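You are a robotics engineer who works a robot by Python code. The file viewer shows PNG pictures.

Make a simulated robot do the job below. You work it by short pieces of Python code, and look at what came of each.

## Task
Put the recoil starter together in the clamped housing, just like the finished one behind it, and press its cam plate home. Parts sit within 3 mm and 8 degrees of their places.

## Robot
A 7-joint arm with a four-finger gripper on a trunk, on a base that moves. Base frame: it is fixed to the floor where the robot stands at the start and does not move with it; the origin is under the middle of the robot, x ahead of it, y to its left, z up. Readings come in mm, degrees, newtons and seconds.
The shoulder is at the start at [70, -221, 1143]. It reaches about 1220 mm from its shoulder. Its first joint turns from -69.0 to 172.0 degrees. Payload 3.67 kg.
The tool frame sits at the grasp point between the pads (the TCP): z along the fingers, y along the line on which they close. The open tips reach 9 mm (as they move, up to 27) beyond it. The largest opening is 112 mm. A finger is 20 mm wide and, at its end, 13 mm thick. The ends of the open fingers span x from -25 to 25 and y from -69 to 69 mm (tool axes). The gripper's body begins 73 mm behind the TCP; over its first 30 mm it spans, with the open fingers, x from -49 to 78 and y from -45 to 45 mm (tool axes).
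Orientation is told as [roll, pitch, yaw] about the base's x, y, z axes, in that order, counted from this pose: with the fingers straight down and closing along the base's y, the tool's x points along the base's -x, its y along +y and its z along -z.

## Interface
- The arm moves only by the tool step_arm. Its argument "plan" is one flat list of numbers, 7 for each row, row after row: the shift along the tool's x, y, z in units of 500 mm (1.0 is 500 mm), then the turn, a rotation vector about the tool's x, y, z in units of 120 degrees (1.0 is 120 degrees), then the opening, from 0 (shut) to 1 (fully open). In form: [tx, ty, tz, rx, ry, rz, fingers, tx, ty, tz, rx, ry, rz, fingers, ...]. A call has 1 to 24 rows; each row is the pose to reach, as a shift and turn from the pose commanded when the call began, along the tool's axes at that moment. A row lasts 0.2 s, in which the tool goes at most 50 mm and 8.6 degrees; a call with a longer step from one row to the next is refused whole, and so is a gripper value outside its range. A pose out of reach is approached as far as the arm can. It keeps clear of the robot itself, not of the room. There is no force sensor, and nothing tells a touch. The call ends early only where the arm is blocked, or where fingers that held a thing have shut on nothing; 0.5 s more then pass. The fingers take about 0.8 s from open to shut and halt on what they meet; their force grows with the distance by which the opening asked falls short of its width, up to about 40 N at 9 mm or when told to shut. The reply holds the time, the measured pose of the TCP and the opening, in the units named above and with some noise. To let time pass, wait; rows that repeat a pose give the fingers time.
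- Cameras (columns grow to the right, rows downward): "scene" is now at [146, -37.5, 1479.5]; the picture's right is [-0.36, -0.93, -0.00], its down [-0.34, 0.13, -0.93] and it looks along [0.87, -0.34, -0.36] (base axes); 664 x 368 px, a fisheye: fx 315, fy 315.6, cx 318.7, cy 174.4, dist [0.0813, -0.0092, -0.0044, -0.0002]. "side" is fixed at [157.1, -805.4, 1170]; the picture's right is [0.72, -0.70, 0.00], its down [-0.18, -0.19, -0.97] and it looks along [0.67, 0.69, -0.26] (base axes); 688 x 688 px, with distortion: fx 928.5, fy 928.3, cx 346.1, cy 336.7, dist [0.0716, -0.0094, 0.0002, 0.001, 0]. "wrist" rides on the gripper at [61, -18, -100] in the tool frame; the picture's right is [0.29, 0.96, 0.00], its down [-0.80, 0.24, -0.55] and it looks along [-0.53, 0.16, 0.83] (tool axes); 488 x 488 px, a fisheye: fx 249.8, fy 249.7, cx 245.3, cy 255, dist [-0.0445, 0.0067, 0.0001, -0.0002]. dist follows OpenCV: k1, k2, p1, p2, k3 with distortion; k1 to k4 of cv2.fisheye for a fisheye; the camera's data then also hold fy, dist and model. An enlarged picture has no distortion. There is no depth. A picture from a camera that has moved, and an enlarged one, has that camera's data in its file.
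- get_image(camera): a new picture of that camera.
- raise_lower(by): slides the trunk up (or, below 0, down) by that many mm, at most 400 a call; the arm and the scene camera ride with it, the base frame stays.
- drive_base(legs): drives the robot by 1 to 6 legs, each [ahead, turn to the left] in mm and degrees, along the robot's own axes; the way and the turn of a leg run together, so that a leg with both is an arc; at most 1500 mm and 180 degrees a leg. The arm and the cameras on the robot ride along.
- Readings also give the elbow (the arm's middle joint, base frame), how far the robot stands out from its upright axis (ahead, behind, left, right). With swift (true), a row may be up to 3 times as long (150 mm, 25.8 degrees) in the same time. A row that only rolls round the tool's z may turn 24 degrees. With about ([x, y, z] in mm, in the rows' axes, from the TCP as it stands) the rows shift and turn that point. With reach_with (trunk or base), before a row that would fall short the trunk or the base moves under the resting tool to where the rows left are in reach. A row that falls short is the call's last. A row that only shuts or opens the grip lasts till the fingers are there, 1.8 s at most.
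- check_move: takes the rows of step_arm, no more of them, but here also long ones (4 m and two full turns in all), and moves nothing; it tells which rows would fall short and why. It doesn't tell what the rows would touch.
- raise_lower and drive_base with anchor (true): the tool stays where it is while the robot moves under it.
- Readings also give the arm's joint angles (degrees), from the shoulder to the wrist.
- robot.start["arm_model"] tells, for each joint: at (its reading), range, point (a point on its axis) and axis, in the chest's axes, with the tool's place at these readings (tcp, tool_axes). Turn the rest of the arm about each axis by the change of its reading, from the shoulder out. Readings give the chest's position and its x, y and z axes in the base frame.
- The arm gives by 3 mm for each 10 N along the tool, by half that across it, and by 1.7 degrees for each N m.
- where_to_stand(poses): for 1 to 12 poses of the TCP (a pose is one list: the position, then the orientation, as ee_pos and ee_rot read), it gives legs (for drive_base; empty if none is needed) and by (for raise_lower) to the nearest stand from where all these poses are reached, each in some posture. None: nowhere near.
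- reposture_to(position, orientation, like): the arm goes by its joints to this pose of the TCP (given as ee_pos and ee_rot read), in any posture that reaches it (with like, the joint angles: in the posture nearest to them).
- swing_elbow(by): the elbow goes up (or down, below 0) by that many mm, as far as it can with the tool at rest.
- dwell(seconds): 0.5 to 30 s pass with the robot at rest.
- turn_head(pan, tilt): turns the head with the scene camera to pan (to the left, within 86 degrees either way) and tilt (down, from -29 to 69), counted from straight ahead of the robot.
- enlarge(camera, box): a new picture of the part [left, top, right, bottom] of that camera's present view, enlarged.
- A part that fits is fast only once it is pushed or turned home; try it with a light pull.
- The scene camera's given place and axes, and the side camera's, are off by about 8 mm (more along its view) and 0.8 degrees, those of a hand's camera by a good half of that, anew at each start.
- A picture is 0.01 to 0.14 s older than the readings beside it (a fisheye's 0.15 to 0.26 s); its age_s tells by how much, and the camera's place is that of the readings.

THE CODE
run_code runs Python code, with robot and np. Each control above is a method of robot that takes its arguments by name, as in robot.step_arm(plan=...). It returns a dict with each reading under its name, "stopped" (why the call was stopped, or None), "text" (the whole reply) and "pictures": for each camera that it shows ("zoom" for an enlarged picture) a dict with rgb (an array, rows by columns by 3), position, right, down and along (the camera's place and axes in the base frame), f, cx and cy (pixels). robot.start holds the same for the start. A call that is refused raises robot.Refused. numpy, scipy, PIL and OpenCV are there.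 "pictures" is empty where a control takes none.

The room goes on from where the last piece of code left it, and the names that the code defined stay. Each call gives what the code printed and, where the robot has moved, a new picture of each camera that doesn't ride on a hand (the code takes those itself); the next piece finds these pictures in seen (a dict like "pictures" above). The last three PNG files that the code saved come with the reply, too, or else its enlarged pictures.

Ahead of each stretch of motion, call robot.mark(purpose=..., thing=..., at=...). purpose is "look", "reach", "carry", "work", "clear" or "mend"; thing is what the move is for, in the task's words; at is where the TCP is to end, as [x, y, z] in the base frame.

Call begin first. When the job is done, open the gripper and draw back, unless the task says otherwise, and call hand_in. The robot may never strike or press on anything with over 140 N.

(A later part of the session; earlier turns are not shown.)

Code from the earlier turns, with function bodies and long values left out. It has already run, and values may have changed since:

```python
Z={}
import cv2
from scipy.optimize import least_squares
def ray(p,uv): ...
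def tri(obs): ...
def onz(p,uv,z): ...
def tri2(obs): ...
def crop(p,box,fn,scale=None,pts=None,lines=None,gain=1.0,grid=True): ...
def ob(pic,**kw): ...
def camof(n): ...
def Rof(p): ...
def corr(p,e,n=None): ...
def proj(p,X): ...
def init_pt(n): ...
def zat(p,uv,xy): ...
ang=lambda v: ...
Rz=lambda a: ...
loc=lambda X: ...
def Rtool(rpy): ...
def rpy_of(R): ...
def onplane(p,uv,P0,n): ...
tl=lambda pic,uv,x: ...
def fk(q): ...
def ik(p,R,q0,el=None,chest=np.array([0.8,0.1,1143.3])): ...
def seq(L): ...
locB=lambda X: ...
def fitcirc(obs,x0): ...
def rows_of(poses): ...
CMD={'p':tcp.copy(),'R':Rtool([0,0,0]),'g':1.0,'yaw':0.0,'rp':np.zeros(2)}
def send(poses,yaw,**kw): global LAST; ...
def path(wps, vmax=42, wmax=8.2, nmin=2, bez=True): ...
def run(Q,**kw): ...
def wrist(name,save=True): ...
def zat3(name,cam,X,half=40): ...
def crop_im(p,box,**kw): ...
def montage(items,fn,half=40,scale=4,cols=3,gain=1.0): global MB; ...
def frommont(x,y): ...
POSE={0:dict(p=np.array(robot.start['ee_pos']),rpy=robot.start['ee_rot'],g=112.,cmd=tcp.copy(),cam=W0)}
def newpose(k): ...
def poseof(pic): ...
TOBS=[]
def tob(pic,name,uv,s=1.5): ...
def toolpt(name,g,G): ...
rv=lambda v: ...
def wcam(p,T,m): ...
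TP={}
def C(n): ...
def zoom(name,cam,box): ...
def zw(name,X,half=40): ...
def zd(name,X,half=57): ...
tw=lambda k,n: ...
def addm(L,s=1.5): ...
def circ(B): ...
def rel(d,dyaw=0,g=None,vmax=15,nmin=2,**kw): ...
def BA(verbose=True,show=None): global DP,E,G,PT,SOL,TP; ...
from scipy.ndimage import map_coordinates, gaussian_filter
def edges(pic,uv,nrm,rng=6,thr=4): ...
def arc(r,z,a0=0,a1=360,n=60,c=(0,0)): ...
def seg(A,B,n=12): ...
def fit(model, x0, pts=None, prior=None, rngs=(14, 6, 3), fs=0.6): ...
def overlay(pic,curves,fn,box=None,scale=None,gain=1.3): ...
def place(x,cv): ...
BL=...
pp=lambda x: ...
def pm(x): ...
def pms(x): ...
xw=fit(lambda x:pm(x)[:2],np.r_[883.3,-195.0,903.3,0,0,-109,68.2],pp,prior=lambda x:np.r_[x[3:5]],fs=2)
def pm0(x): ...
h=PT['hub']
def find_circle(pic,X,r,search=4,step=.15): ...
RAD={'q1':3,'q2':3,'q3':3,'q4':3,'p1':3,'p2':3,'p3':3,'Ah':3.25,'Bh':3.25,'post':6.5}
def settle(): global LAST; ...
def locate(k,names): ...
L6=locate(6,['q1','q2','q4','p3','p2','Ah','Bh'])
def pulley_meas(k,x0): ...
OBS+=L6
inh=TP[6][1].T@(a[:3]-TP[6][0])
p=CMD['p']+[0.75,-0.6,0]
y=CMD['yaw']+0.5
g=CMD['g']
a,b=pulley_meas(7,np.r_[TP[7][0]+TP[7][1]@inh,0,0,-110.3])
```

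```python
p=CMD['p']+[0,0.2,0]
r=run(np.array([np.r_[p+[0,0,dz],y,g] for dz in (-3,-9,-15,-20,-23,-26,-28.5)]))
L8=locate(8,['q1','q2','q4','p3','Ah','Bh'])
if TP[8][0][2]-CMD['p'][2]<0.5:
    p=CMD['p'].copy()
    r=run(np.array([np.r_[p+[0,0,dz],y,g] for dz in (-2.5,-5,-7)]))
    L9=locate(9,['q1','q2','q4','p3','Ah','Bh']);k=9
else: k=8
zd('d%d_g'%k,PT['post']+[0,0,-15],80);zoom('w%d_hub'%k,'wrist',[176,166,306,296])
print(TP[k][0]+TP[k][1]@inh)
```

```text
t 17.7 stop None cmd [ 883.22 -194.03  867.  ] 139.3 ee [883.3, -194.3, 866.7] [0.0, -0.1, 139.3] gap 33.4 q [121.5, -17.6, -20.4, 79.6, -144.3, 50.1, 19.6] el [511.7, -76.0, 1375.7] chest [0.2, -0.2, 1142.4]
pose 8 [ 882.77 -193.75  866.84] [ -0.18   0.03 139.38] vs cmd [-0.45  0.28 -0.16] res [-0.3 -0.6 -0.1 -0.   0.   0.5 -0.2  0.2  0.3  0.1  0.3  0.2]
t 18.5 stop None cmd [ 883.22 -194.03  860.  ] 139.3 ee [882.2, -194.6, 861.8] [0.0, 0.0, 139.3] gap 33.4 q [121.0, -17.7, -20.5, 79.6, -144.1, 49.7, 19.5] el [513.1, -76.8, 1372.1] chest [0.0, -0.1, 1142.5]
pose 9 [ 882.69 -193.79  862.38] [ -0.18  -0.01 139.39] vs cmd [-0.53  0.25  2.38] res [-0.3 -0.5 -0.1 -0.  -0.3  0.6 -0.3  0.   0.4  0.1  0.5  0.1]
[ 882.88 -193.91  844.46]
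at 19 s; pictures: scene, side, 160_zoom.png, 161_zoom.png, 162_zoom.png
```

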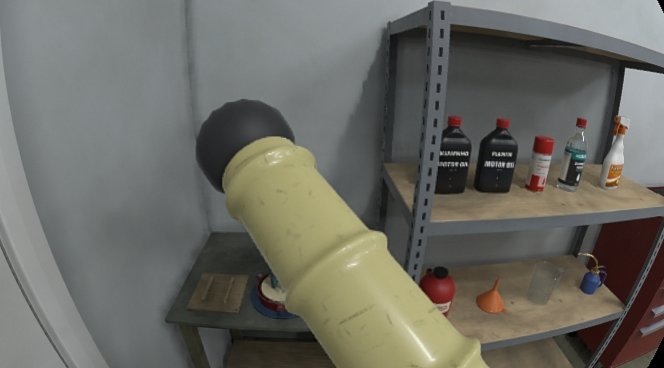

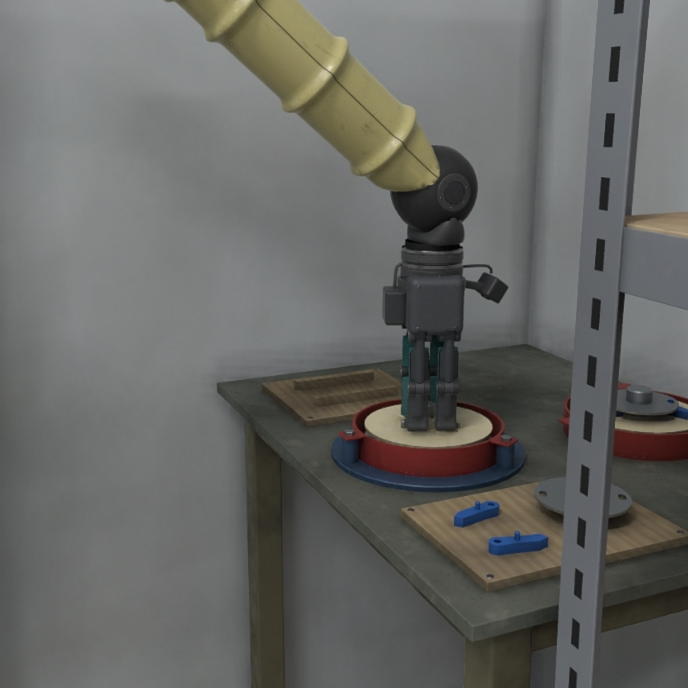

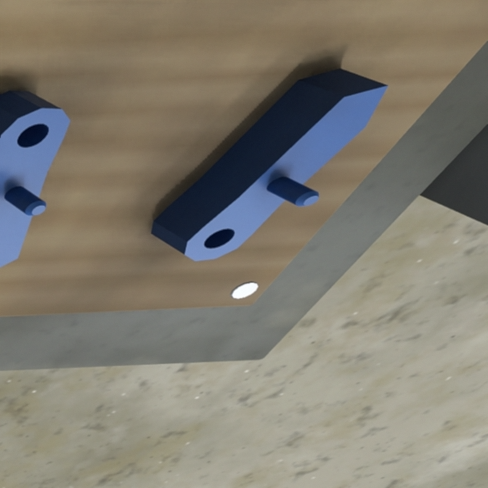

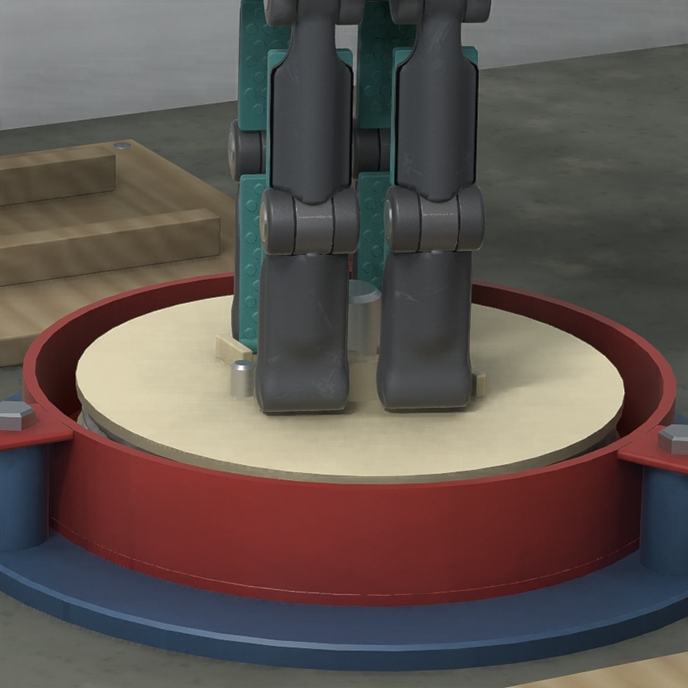

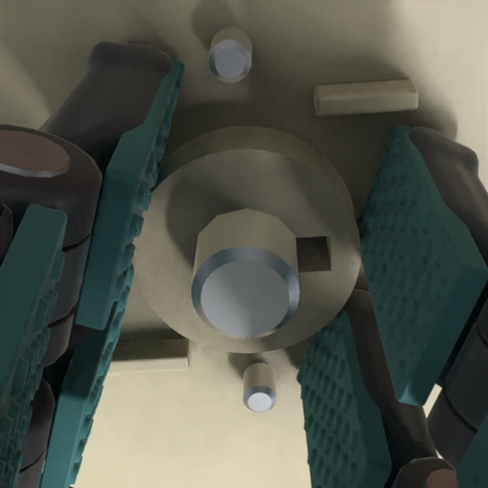

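```python
mk=PT['mk'];print(mk)
def cfit(pics,x0,rngs=(6,4,2.5)):
    m=lambda x:[(p,*arc(x[3],x[2],a0,a1,50,x[:2])) for p,a0,a1 in pics]
    x=fit(m,x0,rngs=rngs);return x,m(x)
print('model flange');xf,c1=cfit([('s_model',0,360),('w2_model',0,360),('d_model',170,240)],[mk[0],mk[1],826.8,68])
print('model rim');xr,c2=cfit([('s_model',-100,60),('w2_model',190,290),('d_model',-20,15)],[xf[0],xf[1],827.5,81])
print('model plate');xp,c3=cfit([('s_model',-100,60),('w2_model',210,380),('d_model',-60,0)],[xf[0],xf[1],840,42])
print('clamped rim');xc,c4=cfit([('s_hous',-70,30),('s_hous',50,80),('d_hous',0,80),('w5_fl',-60,20)],[882.6,-193.6,834.5,81])
print('my flange');xm,c5=cfit([('d9_g',90,140),('d9_g',-60,0)],[882.6,-193.6,834.5,68])
xm=fit(lambda x:[('d9_g',*arc(68.03,x[0],a0,a1,40,(882.8,-193.85))) for a0,a1 in[(90,140),(-60,0)]],[834.5])
print('spring');xs_,c6=cfit([('s_hous',-100,60),('d_hous',-40,20),('d_hous',55,120),('w1',0,360)],[882.6,-193.6,815,46])
overlay('w2_model',c1+c2+c3,'a.png',scale=2);overlay('s_model',c1+c2+c3,'b.png',box=(130,170,540,470),scale=2)
```

```text
[1097.09 -321.34  853.88]
model flange
fit [1096.49 -321.44  827.09   68.22] n 132 med 0.26
model rim
fit [1097.88 -323.32  828.04   79.26] n 132 med 0.23
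model plate
fit [1096.39 -321.51  839.86   42.21] n 139 med 0.25
clamped rim
fit [ 882.27 -193.38  833.67   81.56] n 200 med 0.45
my flange
fit [ 364.32 -629.31 1076.49   19.46] n 100 med 0.26
fit [833.22] n 80 med 0.49
spring
fit [ 883.82 -193.64  813.09   48.17] n 172 med 0.56
at 19 s; pictures: a.png, b.png
```

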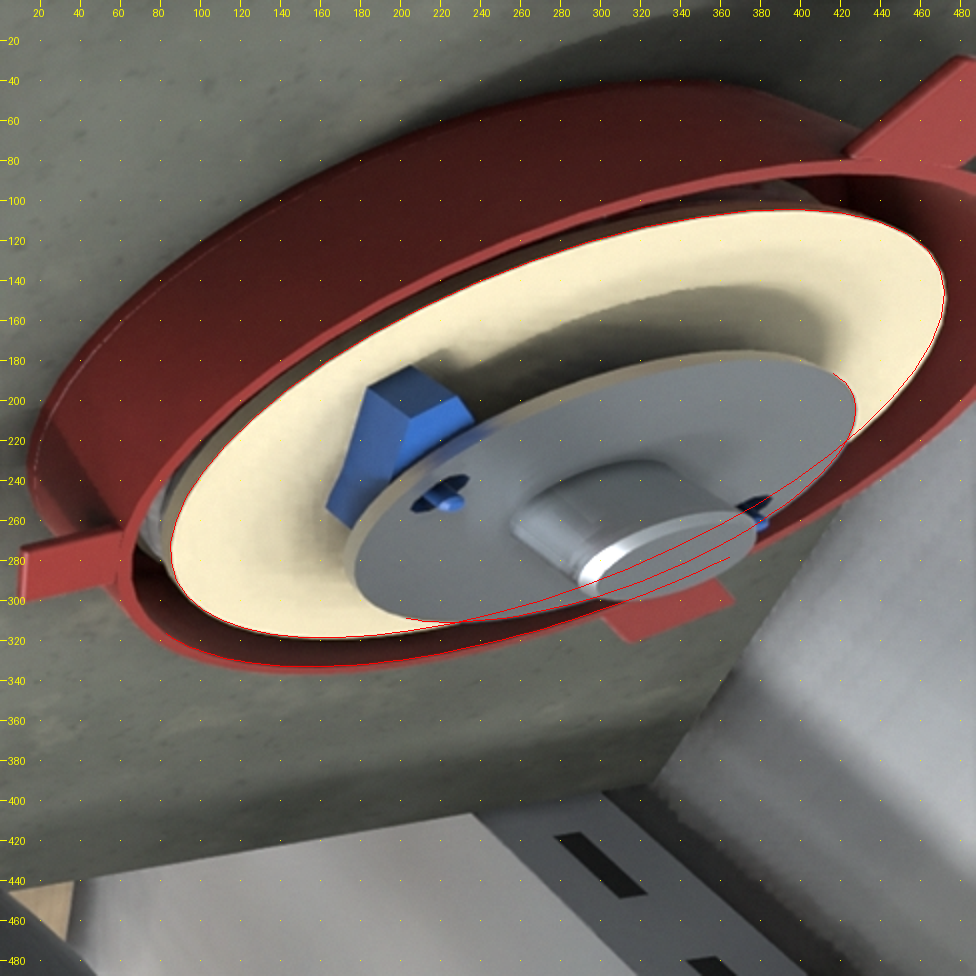

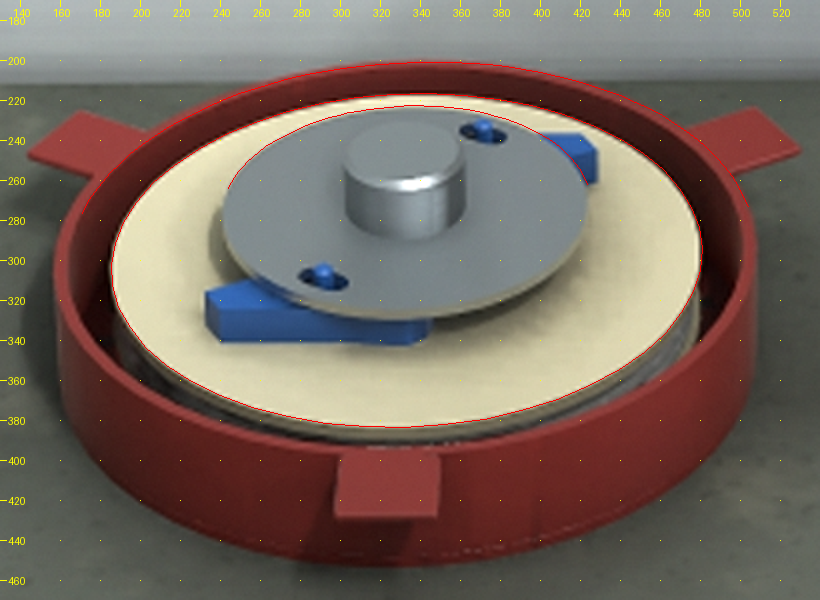

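```python
settle();L10=locate(10,['q1','q2','q4','p3','Ah','Bh'])
print(TP[10][0]+TP[10][1]@inh)
zd('d10_g',PT['post']+[0,0,-15],80)
m=lambda x:[('d10_g',*arc(68.03,x[0],a0,a1,40,(882.8,-193.85))) for a0,a1 in[(90,140),(-60,0)]]
xm=fit(m,[834.5]);overlay('d10_g',m(xm),'a.png',box=(0,240,688,520),scale=2)
```

```text
t 19.0 [882.2, -194.5, 861.7] [0.0, 0.1, 139.4] 33.4
pose 10 [ 882.66 -193.78  860.76] [ -0.15   0.19 139.39] vs cmd [-0.56  0.26  0.76] res [-0.5 -0.6 -0.1 -0.1 -0.3  0.4 -0.1 -0.   0.5  0.2  0.5  0.2]
[ 882.89 -193.95  842.85]
fit [833.12] n 80 med 0.01
at 19 s; pictures: scene, side, a.png
```

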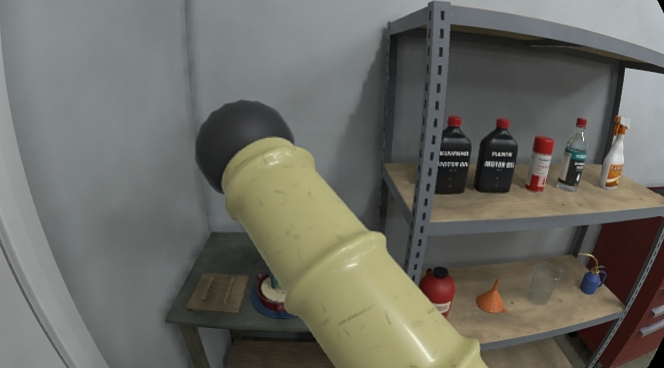

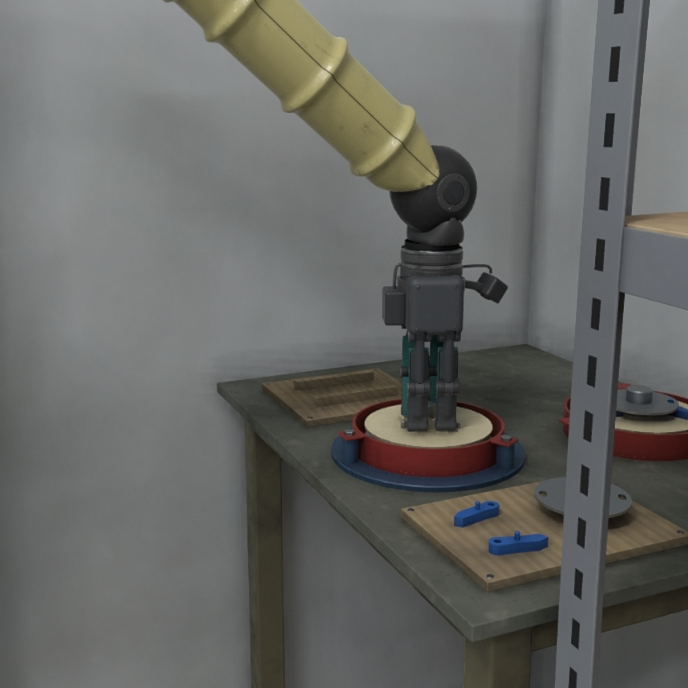

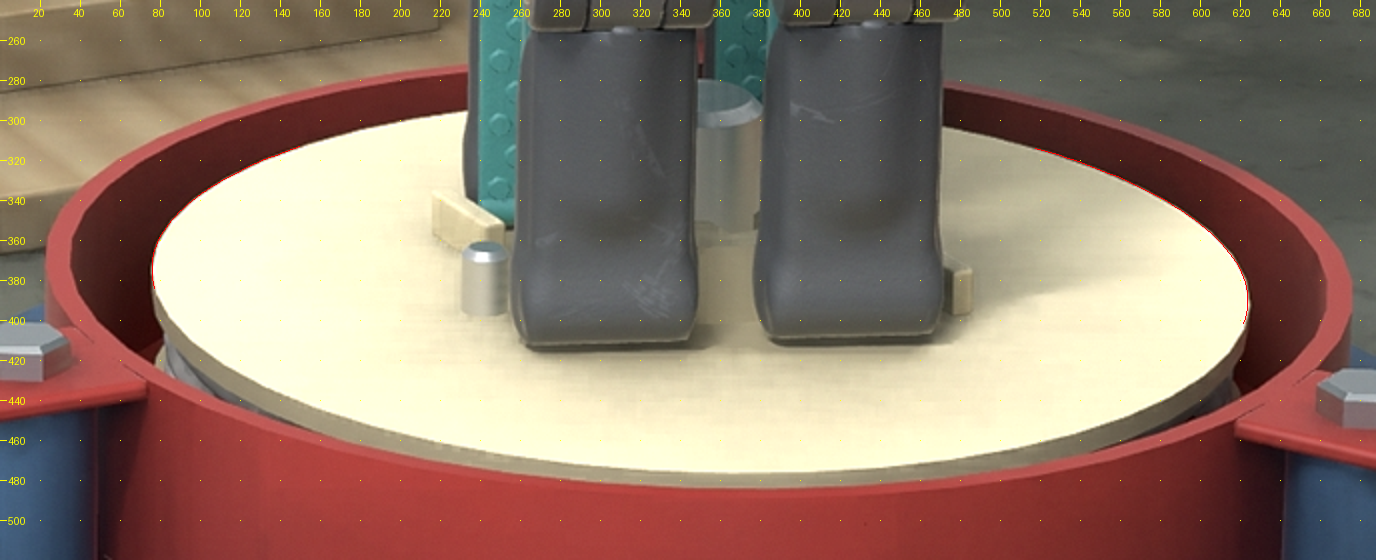

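```python
OBS+=L10
d=C('d_parts');zp=PT['Bh'][2]
Bang=ang(onz(d,(574,363.5),zp)-onz(d,(397,381),zp)+onz(d,(568,404),zp)-onz(d,(420,419.5),zp));print(Bang,ang(onz(d,(618.5,382.5),zp)-PT['Bh']))
u=lambda a:np.array([np.cos(np.radians(a)),np.sin(np.radians(a)),0])
gB=PT['Bh']+44*u(Bang);gB[2]=zp-4.4+26.4;print(gB)
robot.mark(purpose='clear',thing='pulley',at=list(CMD['p']+[0,0,34]))
p=CMD['p'].copy();y=CMD['yaw']
r=run(np.array([np.r_[p,y,44/112]]+[np.r_[p+[0,0,dz],y-dy,44/112] for dz,dy in ((3,0),(12,0),(24,3),(34,9))]))
robot.mark(purpose='reach',thing='first pawl',at=list(gB))
Q=path([([850,-280,925],60,36/112),(np.r_[gB[:2]+[4,12],900],Bang+18,26/112),(gB+[0.5,-0.3,22],Bang,26/112)],wmax=8.4)
print(len(Q),robot.check_move(plan=rows_of([(a[:3],Rtool([0,0,a[3]]),a[4]) for a in Q[:24]]))['text'])
r=run(Q);settle()
L11=locate(11,['q1','q2','q4','Ah','Bh']);wrist('w11')
```

```text
-32.67195976295299 -33.996685167856874
[ 776.27 -415.11  839.85]
t 20.7 stop None cmd [ 883.22 -194.03  894.  ] 130.3 ee [883.8, -193.8, 893.8] [-0.2, 0.0, 130.4] gap 43.8 q [122.9, -19.0, -22.3, 79.9, -142.5, 52.4, 27.7] el [503.9, -66.4, 1383.8] chest [-0.3, -0.6, 1143.4]
22 every row is in reach
t 25.6 stop None cmd [ 776.77 -415.41  861.85] -32.67 ee [775.5, -413.9, 861.3] [0.1, 0.2, -32.7] gap 25.8 q [119.2, -14.3, -39.9, 94.2, -123.3, 51.4, 157.7] el [526.3, -113.8, 1365.2] chest [-0.4, -0.5, 1143.1]
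t 26.1 [775.3, -413.5, 861.0] [0.0, 0.1, -32.5] 25.8
skip q1 3.0554343661787073 (0.09782572170321147, np.float64(1.0))
skip q4 2.6702002893047214 (0.1039858465326291, np.float64(0.75))
pose 11 [ 776.02 -414.26  861.07] [ -0.13   0.13 -32.62] vs cmd [-0.76  1.15 -0.79] res [-0.  -0.4 -0.2 -0.2  0.1  0.5]
[ 58.61 -19.56 -99.  ] [ 60.65 -18.93 -98.25]
at 26 s; pictures: scene, side, w11.png
```

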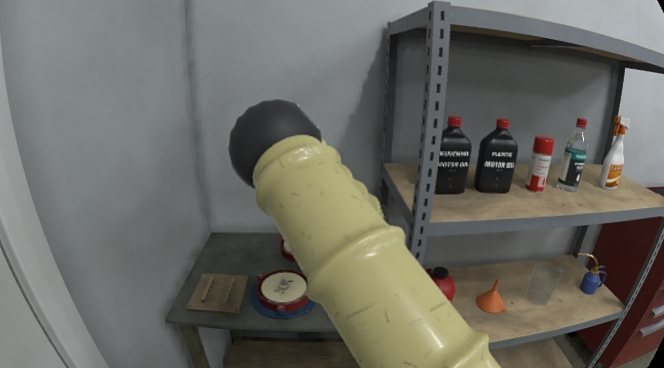

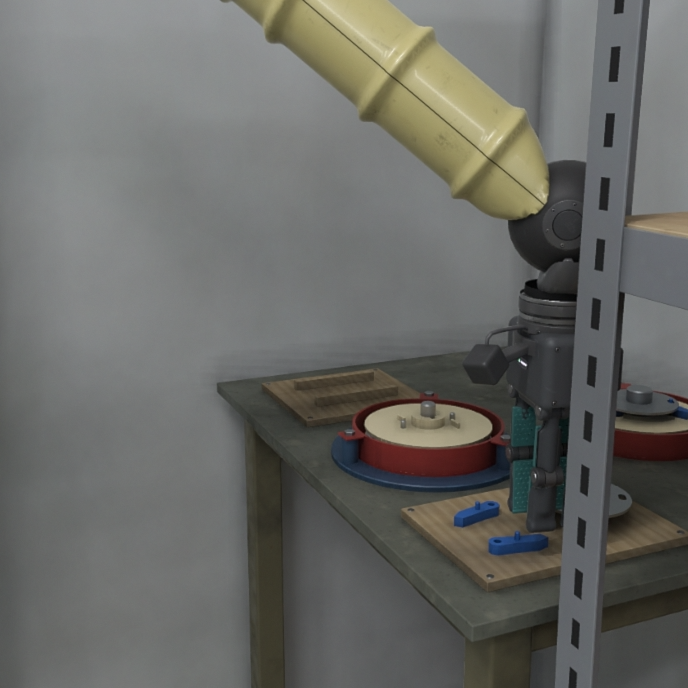

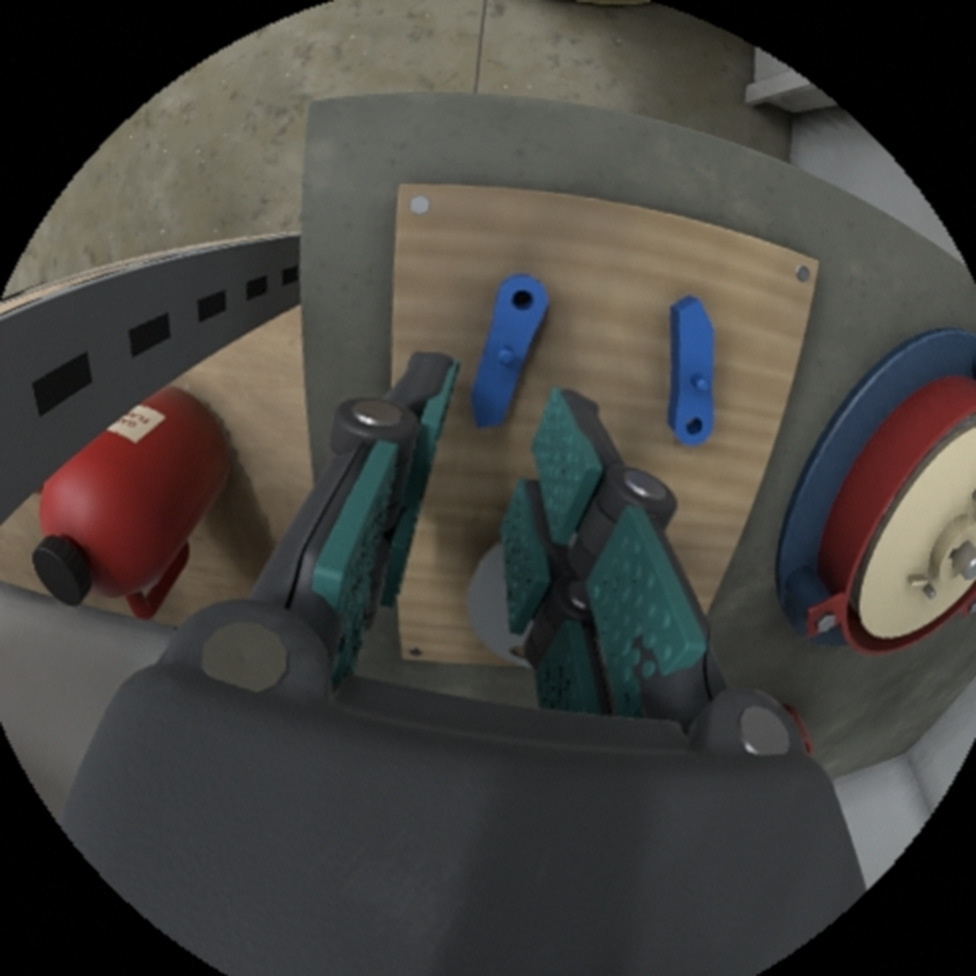

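```python
zw('w11_B',PT['Bh']+18*u(Bang),46);zw('w11_A',PT['Ah']+18*u(171),46)
zd('d11_p',PT['post']+[0,0,-18]);zd('d11_g',PT['Bh']+[25,-15,10])
zoom('s11_p','scene',[250,255,320,325])
crop(Z['w11_B'],(100,0,400,488),'a.png',scale=2,gain=1.5)
crop(Z['d11_p'],(100,220,600,460),'b.png',scale=2,gain=1.0)
crop(Z['d11_g'],(0,0,688,688),'c.png',scale=1,gain=1.2)
xpl,c=cfit([('s_parts',-100,60),('w_parts',270,400),('d_plate',60,130),('d_plate',-60,-10),('w5',200,330)],[854.3,-399.6,825.5,42])
for gap in (26,18,16,12):
    print(gap,np.linalg.norm((gB+25.5*u(Bang)+(gap/2+14)*u(Bang+90))[:2]-xpl[:2])-42)
```

```text
fit [ 854.22 -399.59  825.27   42.07] n 250 med 0.24
26 0.41279234960128264
18 3.165798185582851
16 3.882735516241816
12 5.347413909088985
at 26 s; pictures: a.png, b.png, c.png
```

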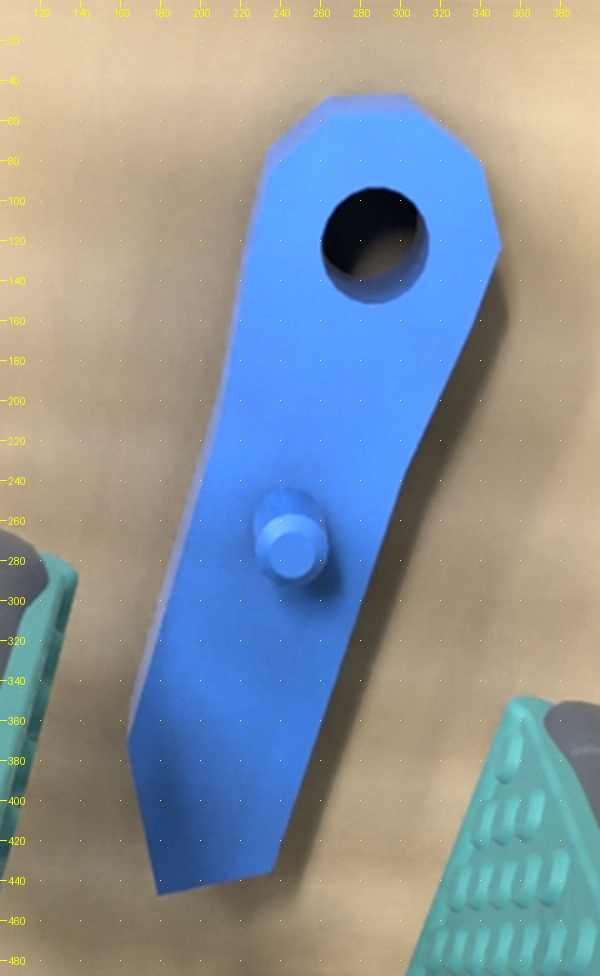

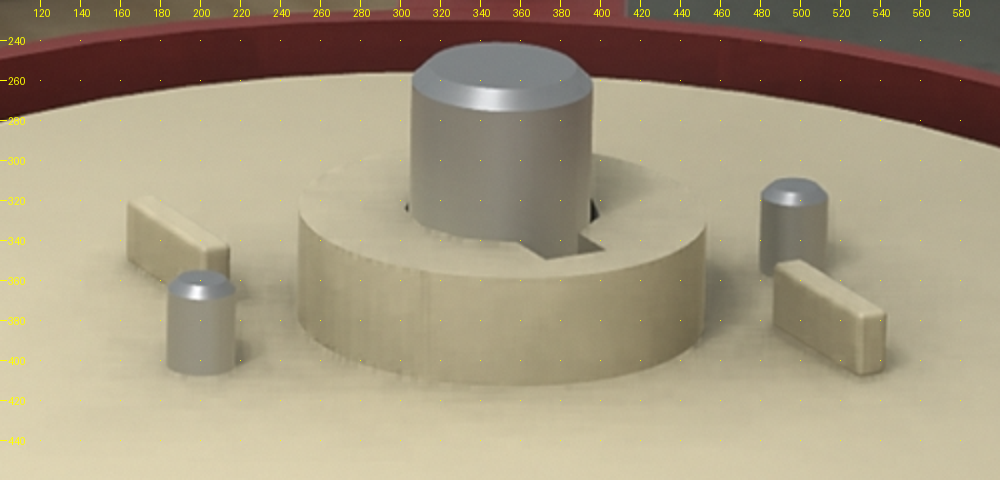

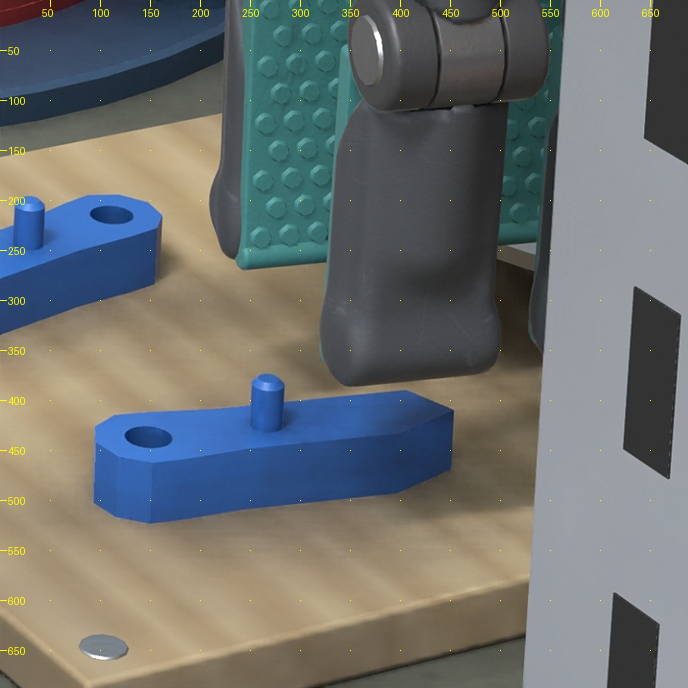

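```python
c=C('w11_B');zp=PT['Bh'][2]
V=np.array([(375,246),(501,246),(403,482),(272,872),(158,895),(127,743),(215,440),(268,172),(332,112),(407,108),(482,166)])/2-.25+[100,0]
print([(Rz(-Bang)@(onz(c,uv,zp)-PT['Bh']))[:2] for uv in V],Rz(-Bang)@(onz(c,(245.5,276),zp+7.4)-PT['Bh']))
def pawl_curves(pic,x,side=False,held=False):
    L=[arc(3.2,0,0,354,40),arc(1.35,7.4,0,350,24,(17,0))]
    if not held: L+=[seg((14,6,0),(40,6,0),20),seg((40,6,0),(44,-1,0)),seg((44,-1,0),(34,-6,0))]
    return [(pic,*place(x,cv)) for cv in L]
flat=lambda x:x[3:5]*100
xB=fit(lambda x:pawl_curves('w11_B',x)+pawl_curves('d11_g',x),np.r_[PT['Bh'],0,0,Bang],prior=flat,rngs=(4,2.5))
xA=fit(lambda x:pawl_curves('w11_A',x)+pawl_curves('d_parts',x),np.r_[PT['Ah'],0,0,171.3],prior=flat,rngs=(4,2.5))
for n in ['kn+-','lo++']: print(n,proj(C('d11_g'),tw(11,n)))
print('hole in tool',TP[11][1].T@(xB[:3]-TP[11][0]))
d=C('d11_p');print('pins',onz(d,(200.5,359),841.1),onz(d,(497,312.5),841.1))
```

```text
[array([-0.04, -0.05]), array([-2.2 ,  7.17]), array([12.46,  6.08]), array([40.01,  6.04]), array([43.93, -1.08]), array([33.91, -6.08]), array([13.4 , -6.02]), array([-2.05, -7.37]), array([-6.13, -4.75]), array([-7.57, -0.65]), array([-5.95,  4.58])] [16.75 -0.17  7.4 ]
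fit [ 739.17 -391.39  817.89   -0.     -0.    -32.69] n 205 med 0.25
fit [ 793.27 -344.72  817.94    0.     -0.    171.48] n 214 med 0.22
kn+- [364.39  51.51]
lo++ [239.77 257.21]
hole in tool [43.27 -0.51 43.27]
pins [ 854.24 -183.72  841.1 ] [ 910.57 -204.61  841.1 ]
at 26 s; pictures: none, as the robot has not moved
```

```python
OBS+=L11
TOBS=[(p,n,uv,s*3 if p in('d1_g','d2_g','d3_g') else s) for p,n,uv,s in TOBS]
tob('d11_g','kn+-',(366.5,52));tob('d11_g','lo++',(242,259))
BA(show=['post','Bh','Ah','q1'])
xB=fit(lambda x:pawl_curves('w11_B',x)+pawl_curves('d11_g',x),np.r_[PT['Bh'],0,0,Bang],prior=flat,rngs=(4,2.5))
gB=xB[:3]+44*u(xB[5])+[0,0,-4.4+26.4]
dl=gB-TP[11][0];print(dl,rpy_of(TP[11][1]))
robot.mark(purpose='reach',thing='first pawl',at=list(gB))
p=CMD['p'].copy();y=CMD['yaw']
r=run(np.array([np.r_[p+dl*[min(1,2*f),min(1,2*f),f],y,18/112] for f in (.15,.4,.65,.88,1)]));settle()
L12=locate(12,['q1','q2','Ah','Bh'])
print('hole in tool',TP[12][1].T@(xB[:3]-TP[12][0]))
zd('d12_g',PT['Bh']+[25,-15,10]);zw('w12_B',PT['Bh']+25*u(Bang),75)
```

```text
cost 70.8 223 {'scene': array([-7.26,  1.73, 10.41,  0.39, -0.5 ,  0.06]), 'side': array([-1.76, -4.04,  0.64,  0.44,  0.51,  0.13]), 'wrist': array([ 1.76,  1.33, -3.9 ,  0.3 ,  0.11,  0.23])} G [ 25.84  28.37 -78.17  26.24  69.46  55.9   24.53   5.32  57.87  47.81]
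post [ 882.39 -193.65  856.58] [0.32 0.32 0.59]
Bh [ 739.03 -391.21  818.06] [0.38 0.38 0.59]
Ah [ 793.17 -344.54  818.06] [0.35 0.35 0.59]
q1 [ 747.36 -289.48  809.23] [0.35 0.33 0.59]
('d_g3', 'pv++', (157, 131), 1.5) [ 3.6  -1.65]
('w1_pvp', 'pv++', (203, 206), 4) [1.4  7.53]
fit [ 738.97 -391.25  818.11    0.     -0.    -32.71] n 205 med 0.23
[  0.08  -0.9  -20.99] [ -0.13   0.19 -32.6 ]
t 27.5 stop None cmd [ 776.85 -416.31  840.86] -32.67 ee [776.7, -415.3, 839.8] [0.0, 0.1, -32.5] gap 17.9 q [117.8, -13.5, -39.1, 93.7, -122.8, 49.9, 157.4] el [536.0, -123.9, 1358.5] chest [-0.2, -0.4, 1143.3]
t 28.0 [776.5, -415.3, 839.7] [0.0, 0.1, -32.5] 17.9
skip q1 3.006410869908154 (0.10180334861543416, np.float64(1.0))
pose 12 [ 776.64 -416.1   840.22] [ -0.14   0.19 -32.58] vs cmd [-0.21  0.2  -0.64] res [-0.1 -0.3 -0.1 -0.1  0.2  0.4]
hole in tool [45.05  0.72 22.26]
at 28 s; pictures: scene, side, 197_zoom.png, 198_zoom.png, 199_zoom.png
```

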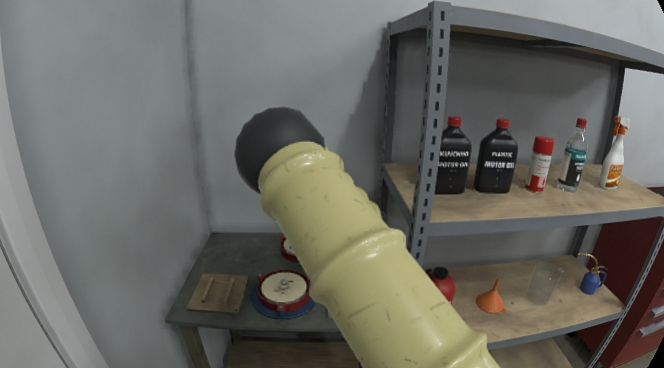

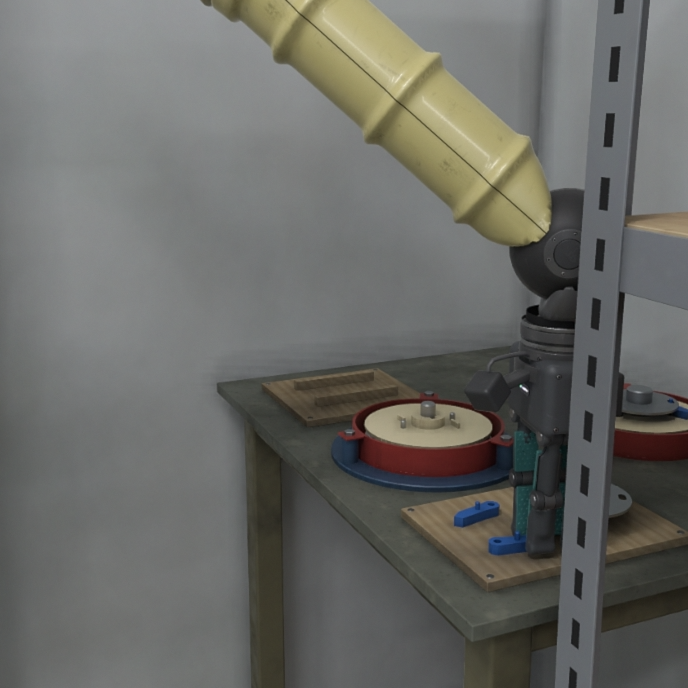

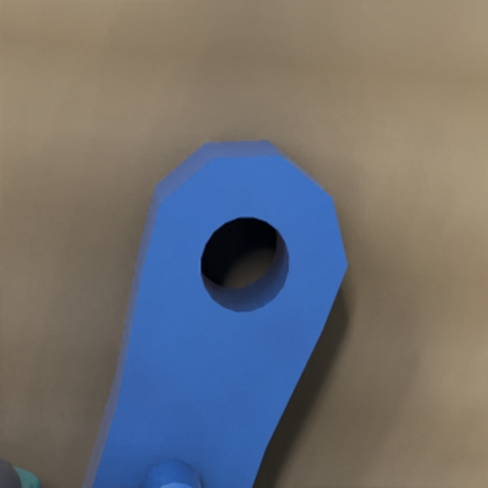

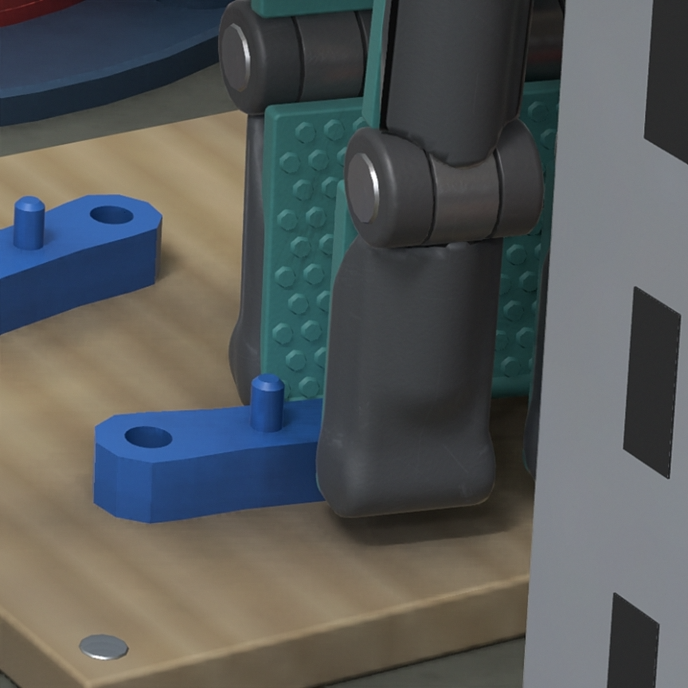

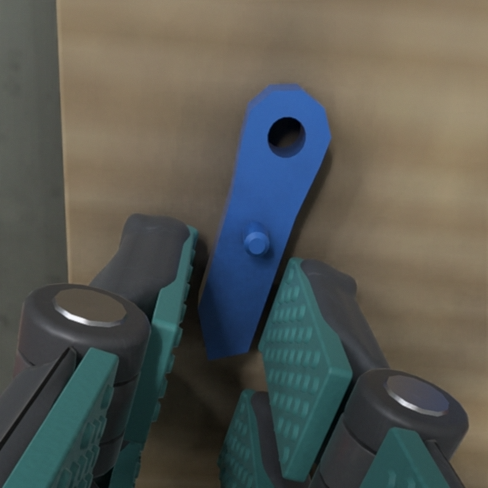

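```python
p=CMD['p']+[-0.3,0.8,-0.2]
r=run(np.array([np.r_[p,y,14/112],np.r_[p,y,5/112]]))
L13=locate(13,['q1','q2','Ah'])
zd('d13_g',PT['Bh']+[25,-15,10]);zoom('w13_B','wrist',[222,112,312,202])
def held_fit(k,x0,pic=None):
    pic=pic or 'w%d_B'%k
    def m(x):
        L=[arc(3.2,0,0,354,40),arc(1.35,7.4,0,350,24,(16.9,0)),seg((13,6,0),(30,6,0),20),seg((-2.1,7.25,0),(12.5,6.05,0)),seg((-2.1,7.25,0),(-6.0,4.6,0))]
        return [(pic,*place(x,cv)) for cv in L]
    x=fit(m,x0,prior=lambda x:x[3:5]*.1,rngs=(12,5,2.5))
    print('hole in tool',TP[k][1].T@(x[:3]-TP[k][0]));return x,m(x)
x13,cv=held_fit(13,xB)
overlay('w13_B',cv,'a.png',scale=2);crop(Z['d13_g'],(0,0,688,688),'b.png',scale=1,grid=False)
```

```text
t 28.7 stop None cmd [ 776.55 -415.51  840.66] -32.67 ee [777.1, -415.6, 840.2] [0.1, 0.2, -32.5] gap 12.0 q [117.8, -13.6, -39.1, 93.7, -122.7, 49.9, 157.4] el [535.4, -120.4, 1356.3] chest [-0.3, -0.4, 1143.3]
pose 13 [ 776.15 -415.72  839.98] [  0.04   0.19 -32.59] vs cmd [-0.4  -0.21 -0.68] res [-0.1  0.1 -0.  -0.1  0.  -0. ]
fit [ 738.   -391.44  818.51   -0.33   -1.72  -32.72] n 102 med 0.24
hole in tool [45.15 -0.09 21.62]
at 29 s; pictures: scene, side, a.png, b.png
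```

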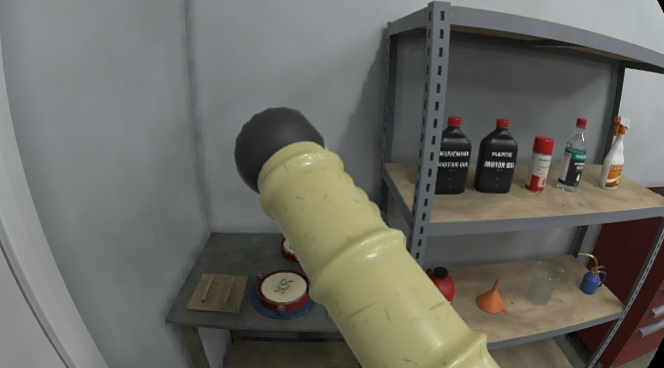

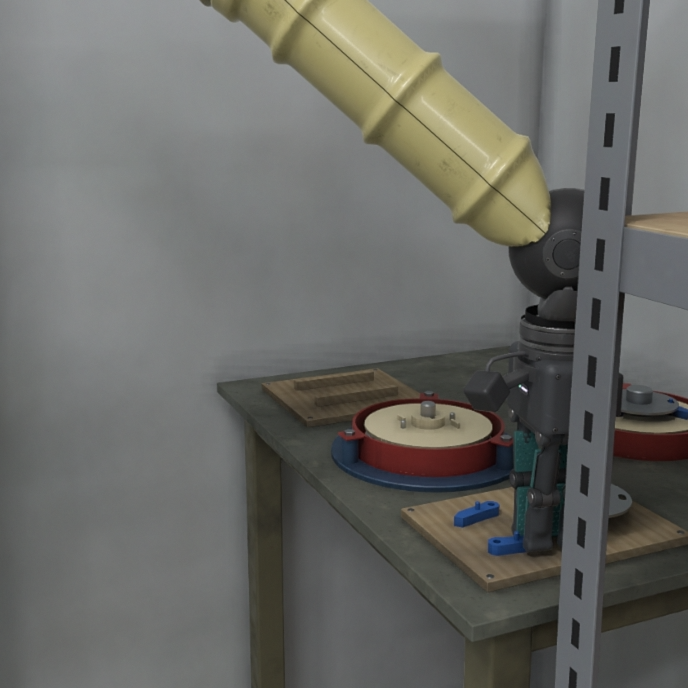

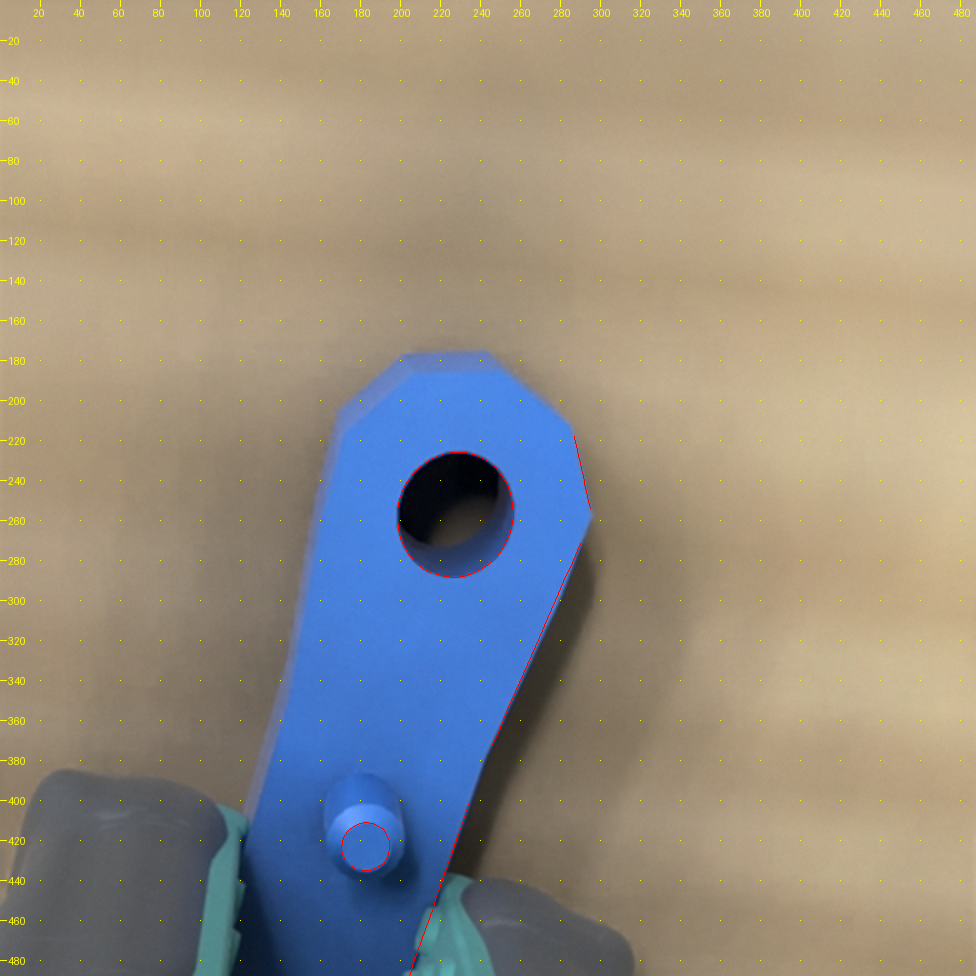

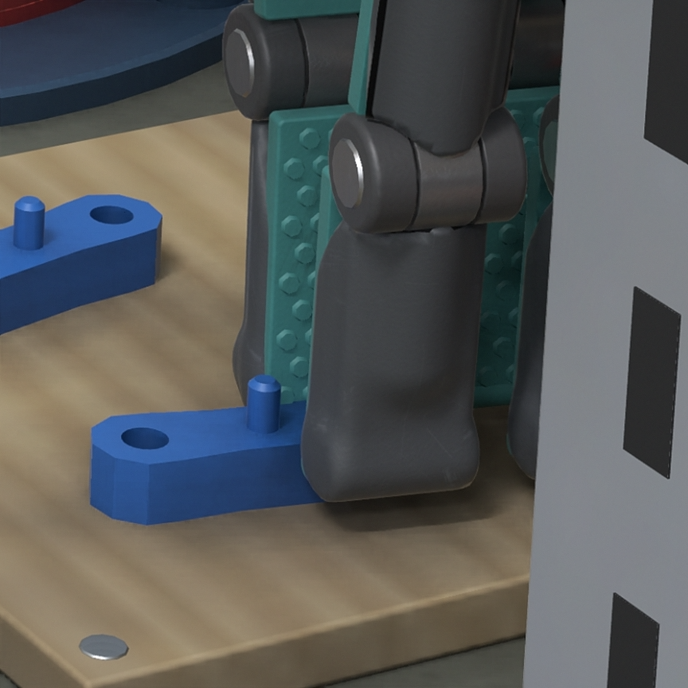

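```python
d=C('d11_p');FL=833.3
pinN=onz(d,(200.5,359),FL+8);pinF=onz(d,(497,312.5),FL+8)
s=C('s11_p')
print(pinN,pinF,(pinN+pinF)/2,PT['post'])
cen=PT['post']+[0.2,-0.25,0];cen[2]=FL+8
pinN=cen+30*u(159.65);pinF=cen-30*u(159.65)
aN=69.65
tgt=pinN+45.1*u(aN);tgt[2]=FL+8+6+9+21.9
robot.mark(purpose='carry',thing='first pawl onto its pin on the pulley',at=[tgt[0],tgt[1],866])
p0=CMD['p'].copy();y0=CMD['yaw'];g=CMD['g']
Q=path([(p0+[0,3,45],y0+3,g),([815,-300,925],10,g),(np.r_[tgt[:2]+[-4,-12],915],aN-6,g),(tgt+[0.5,-0.3,0.7],aN,g)],vmax=36,wmax=8)
print(len(Q),Q[-5:]);r=run(Q);settle()
L14=locate(14,['q1','q4','q3','p2','p3','Ah','post']);wrist('w14')
zoom('w14_B','wrist',[222,112,312,202]);zd('d14_g',pinN+[5,5,8])
crop(Z['w14_B'],(0,0,488,488),'a.png',scale=2,gain=1.3);crop(Z['d14_g'],(0,0,688,688),'b.png',scale=1,grid=False)
```

```text
[ 854.04 -183.71  841.3 ] [ 910.35 -204.59  841.3 ] [ 882.19 -194.15  841.3 ] [ 882.39 -193.65  856.58]
15 [[ 848.91 -202.69  917.28   45.61    0.04]
 [ 856.27 -181.68  912.35   53.46    0.04]
 [ 863.48 -161.25  903.15   61.31    0.04]
 [ 868.99 -145.91  888.31   67.59    0.04]
 [ 870.64 -141.48  878.9    69.65    0.04]]
t 32.2 stop None cmd [ 870.64 -141.48  878.9 ] 69.65 ee [871.7, -141.8, 879.9] [0.0, -0.3, 69.7] gap 12.0 q [124.6, -18.3, -14.1, 81.4, -149.6, 48.3, 96.0] el [501.4, -65.7, 1397.9] chest [-0.4, -0.1, 1143.4]
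t 32.7 [871.2, -141.7, 878.3] [0.1, -0.2, 69.5] 12.0
q4 fail -5 is not a number from 0 to 488
q3 fail 581 is not a number from 0 to 488
skip p2 3.230286023676684 (0.11033392193449276, np.float64(0.6))
Ah fail -11 is not a number from 0 to 488
pose 14 [ 871.15 -141.67  878.46] [ 0.04 -0.32 69.59] vs cmd [ 0.51 -0.19 -0.44] res [-0.1 -0.  -0.   0.1  0.  -0. ]
[ 61.71 -20.04 -99.35] [ 62.11 -20.65 -98.5 ]
at 33 s; pictures: scene, side, w14.png, a.png, b.png
```

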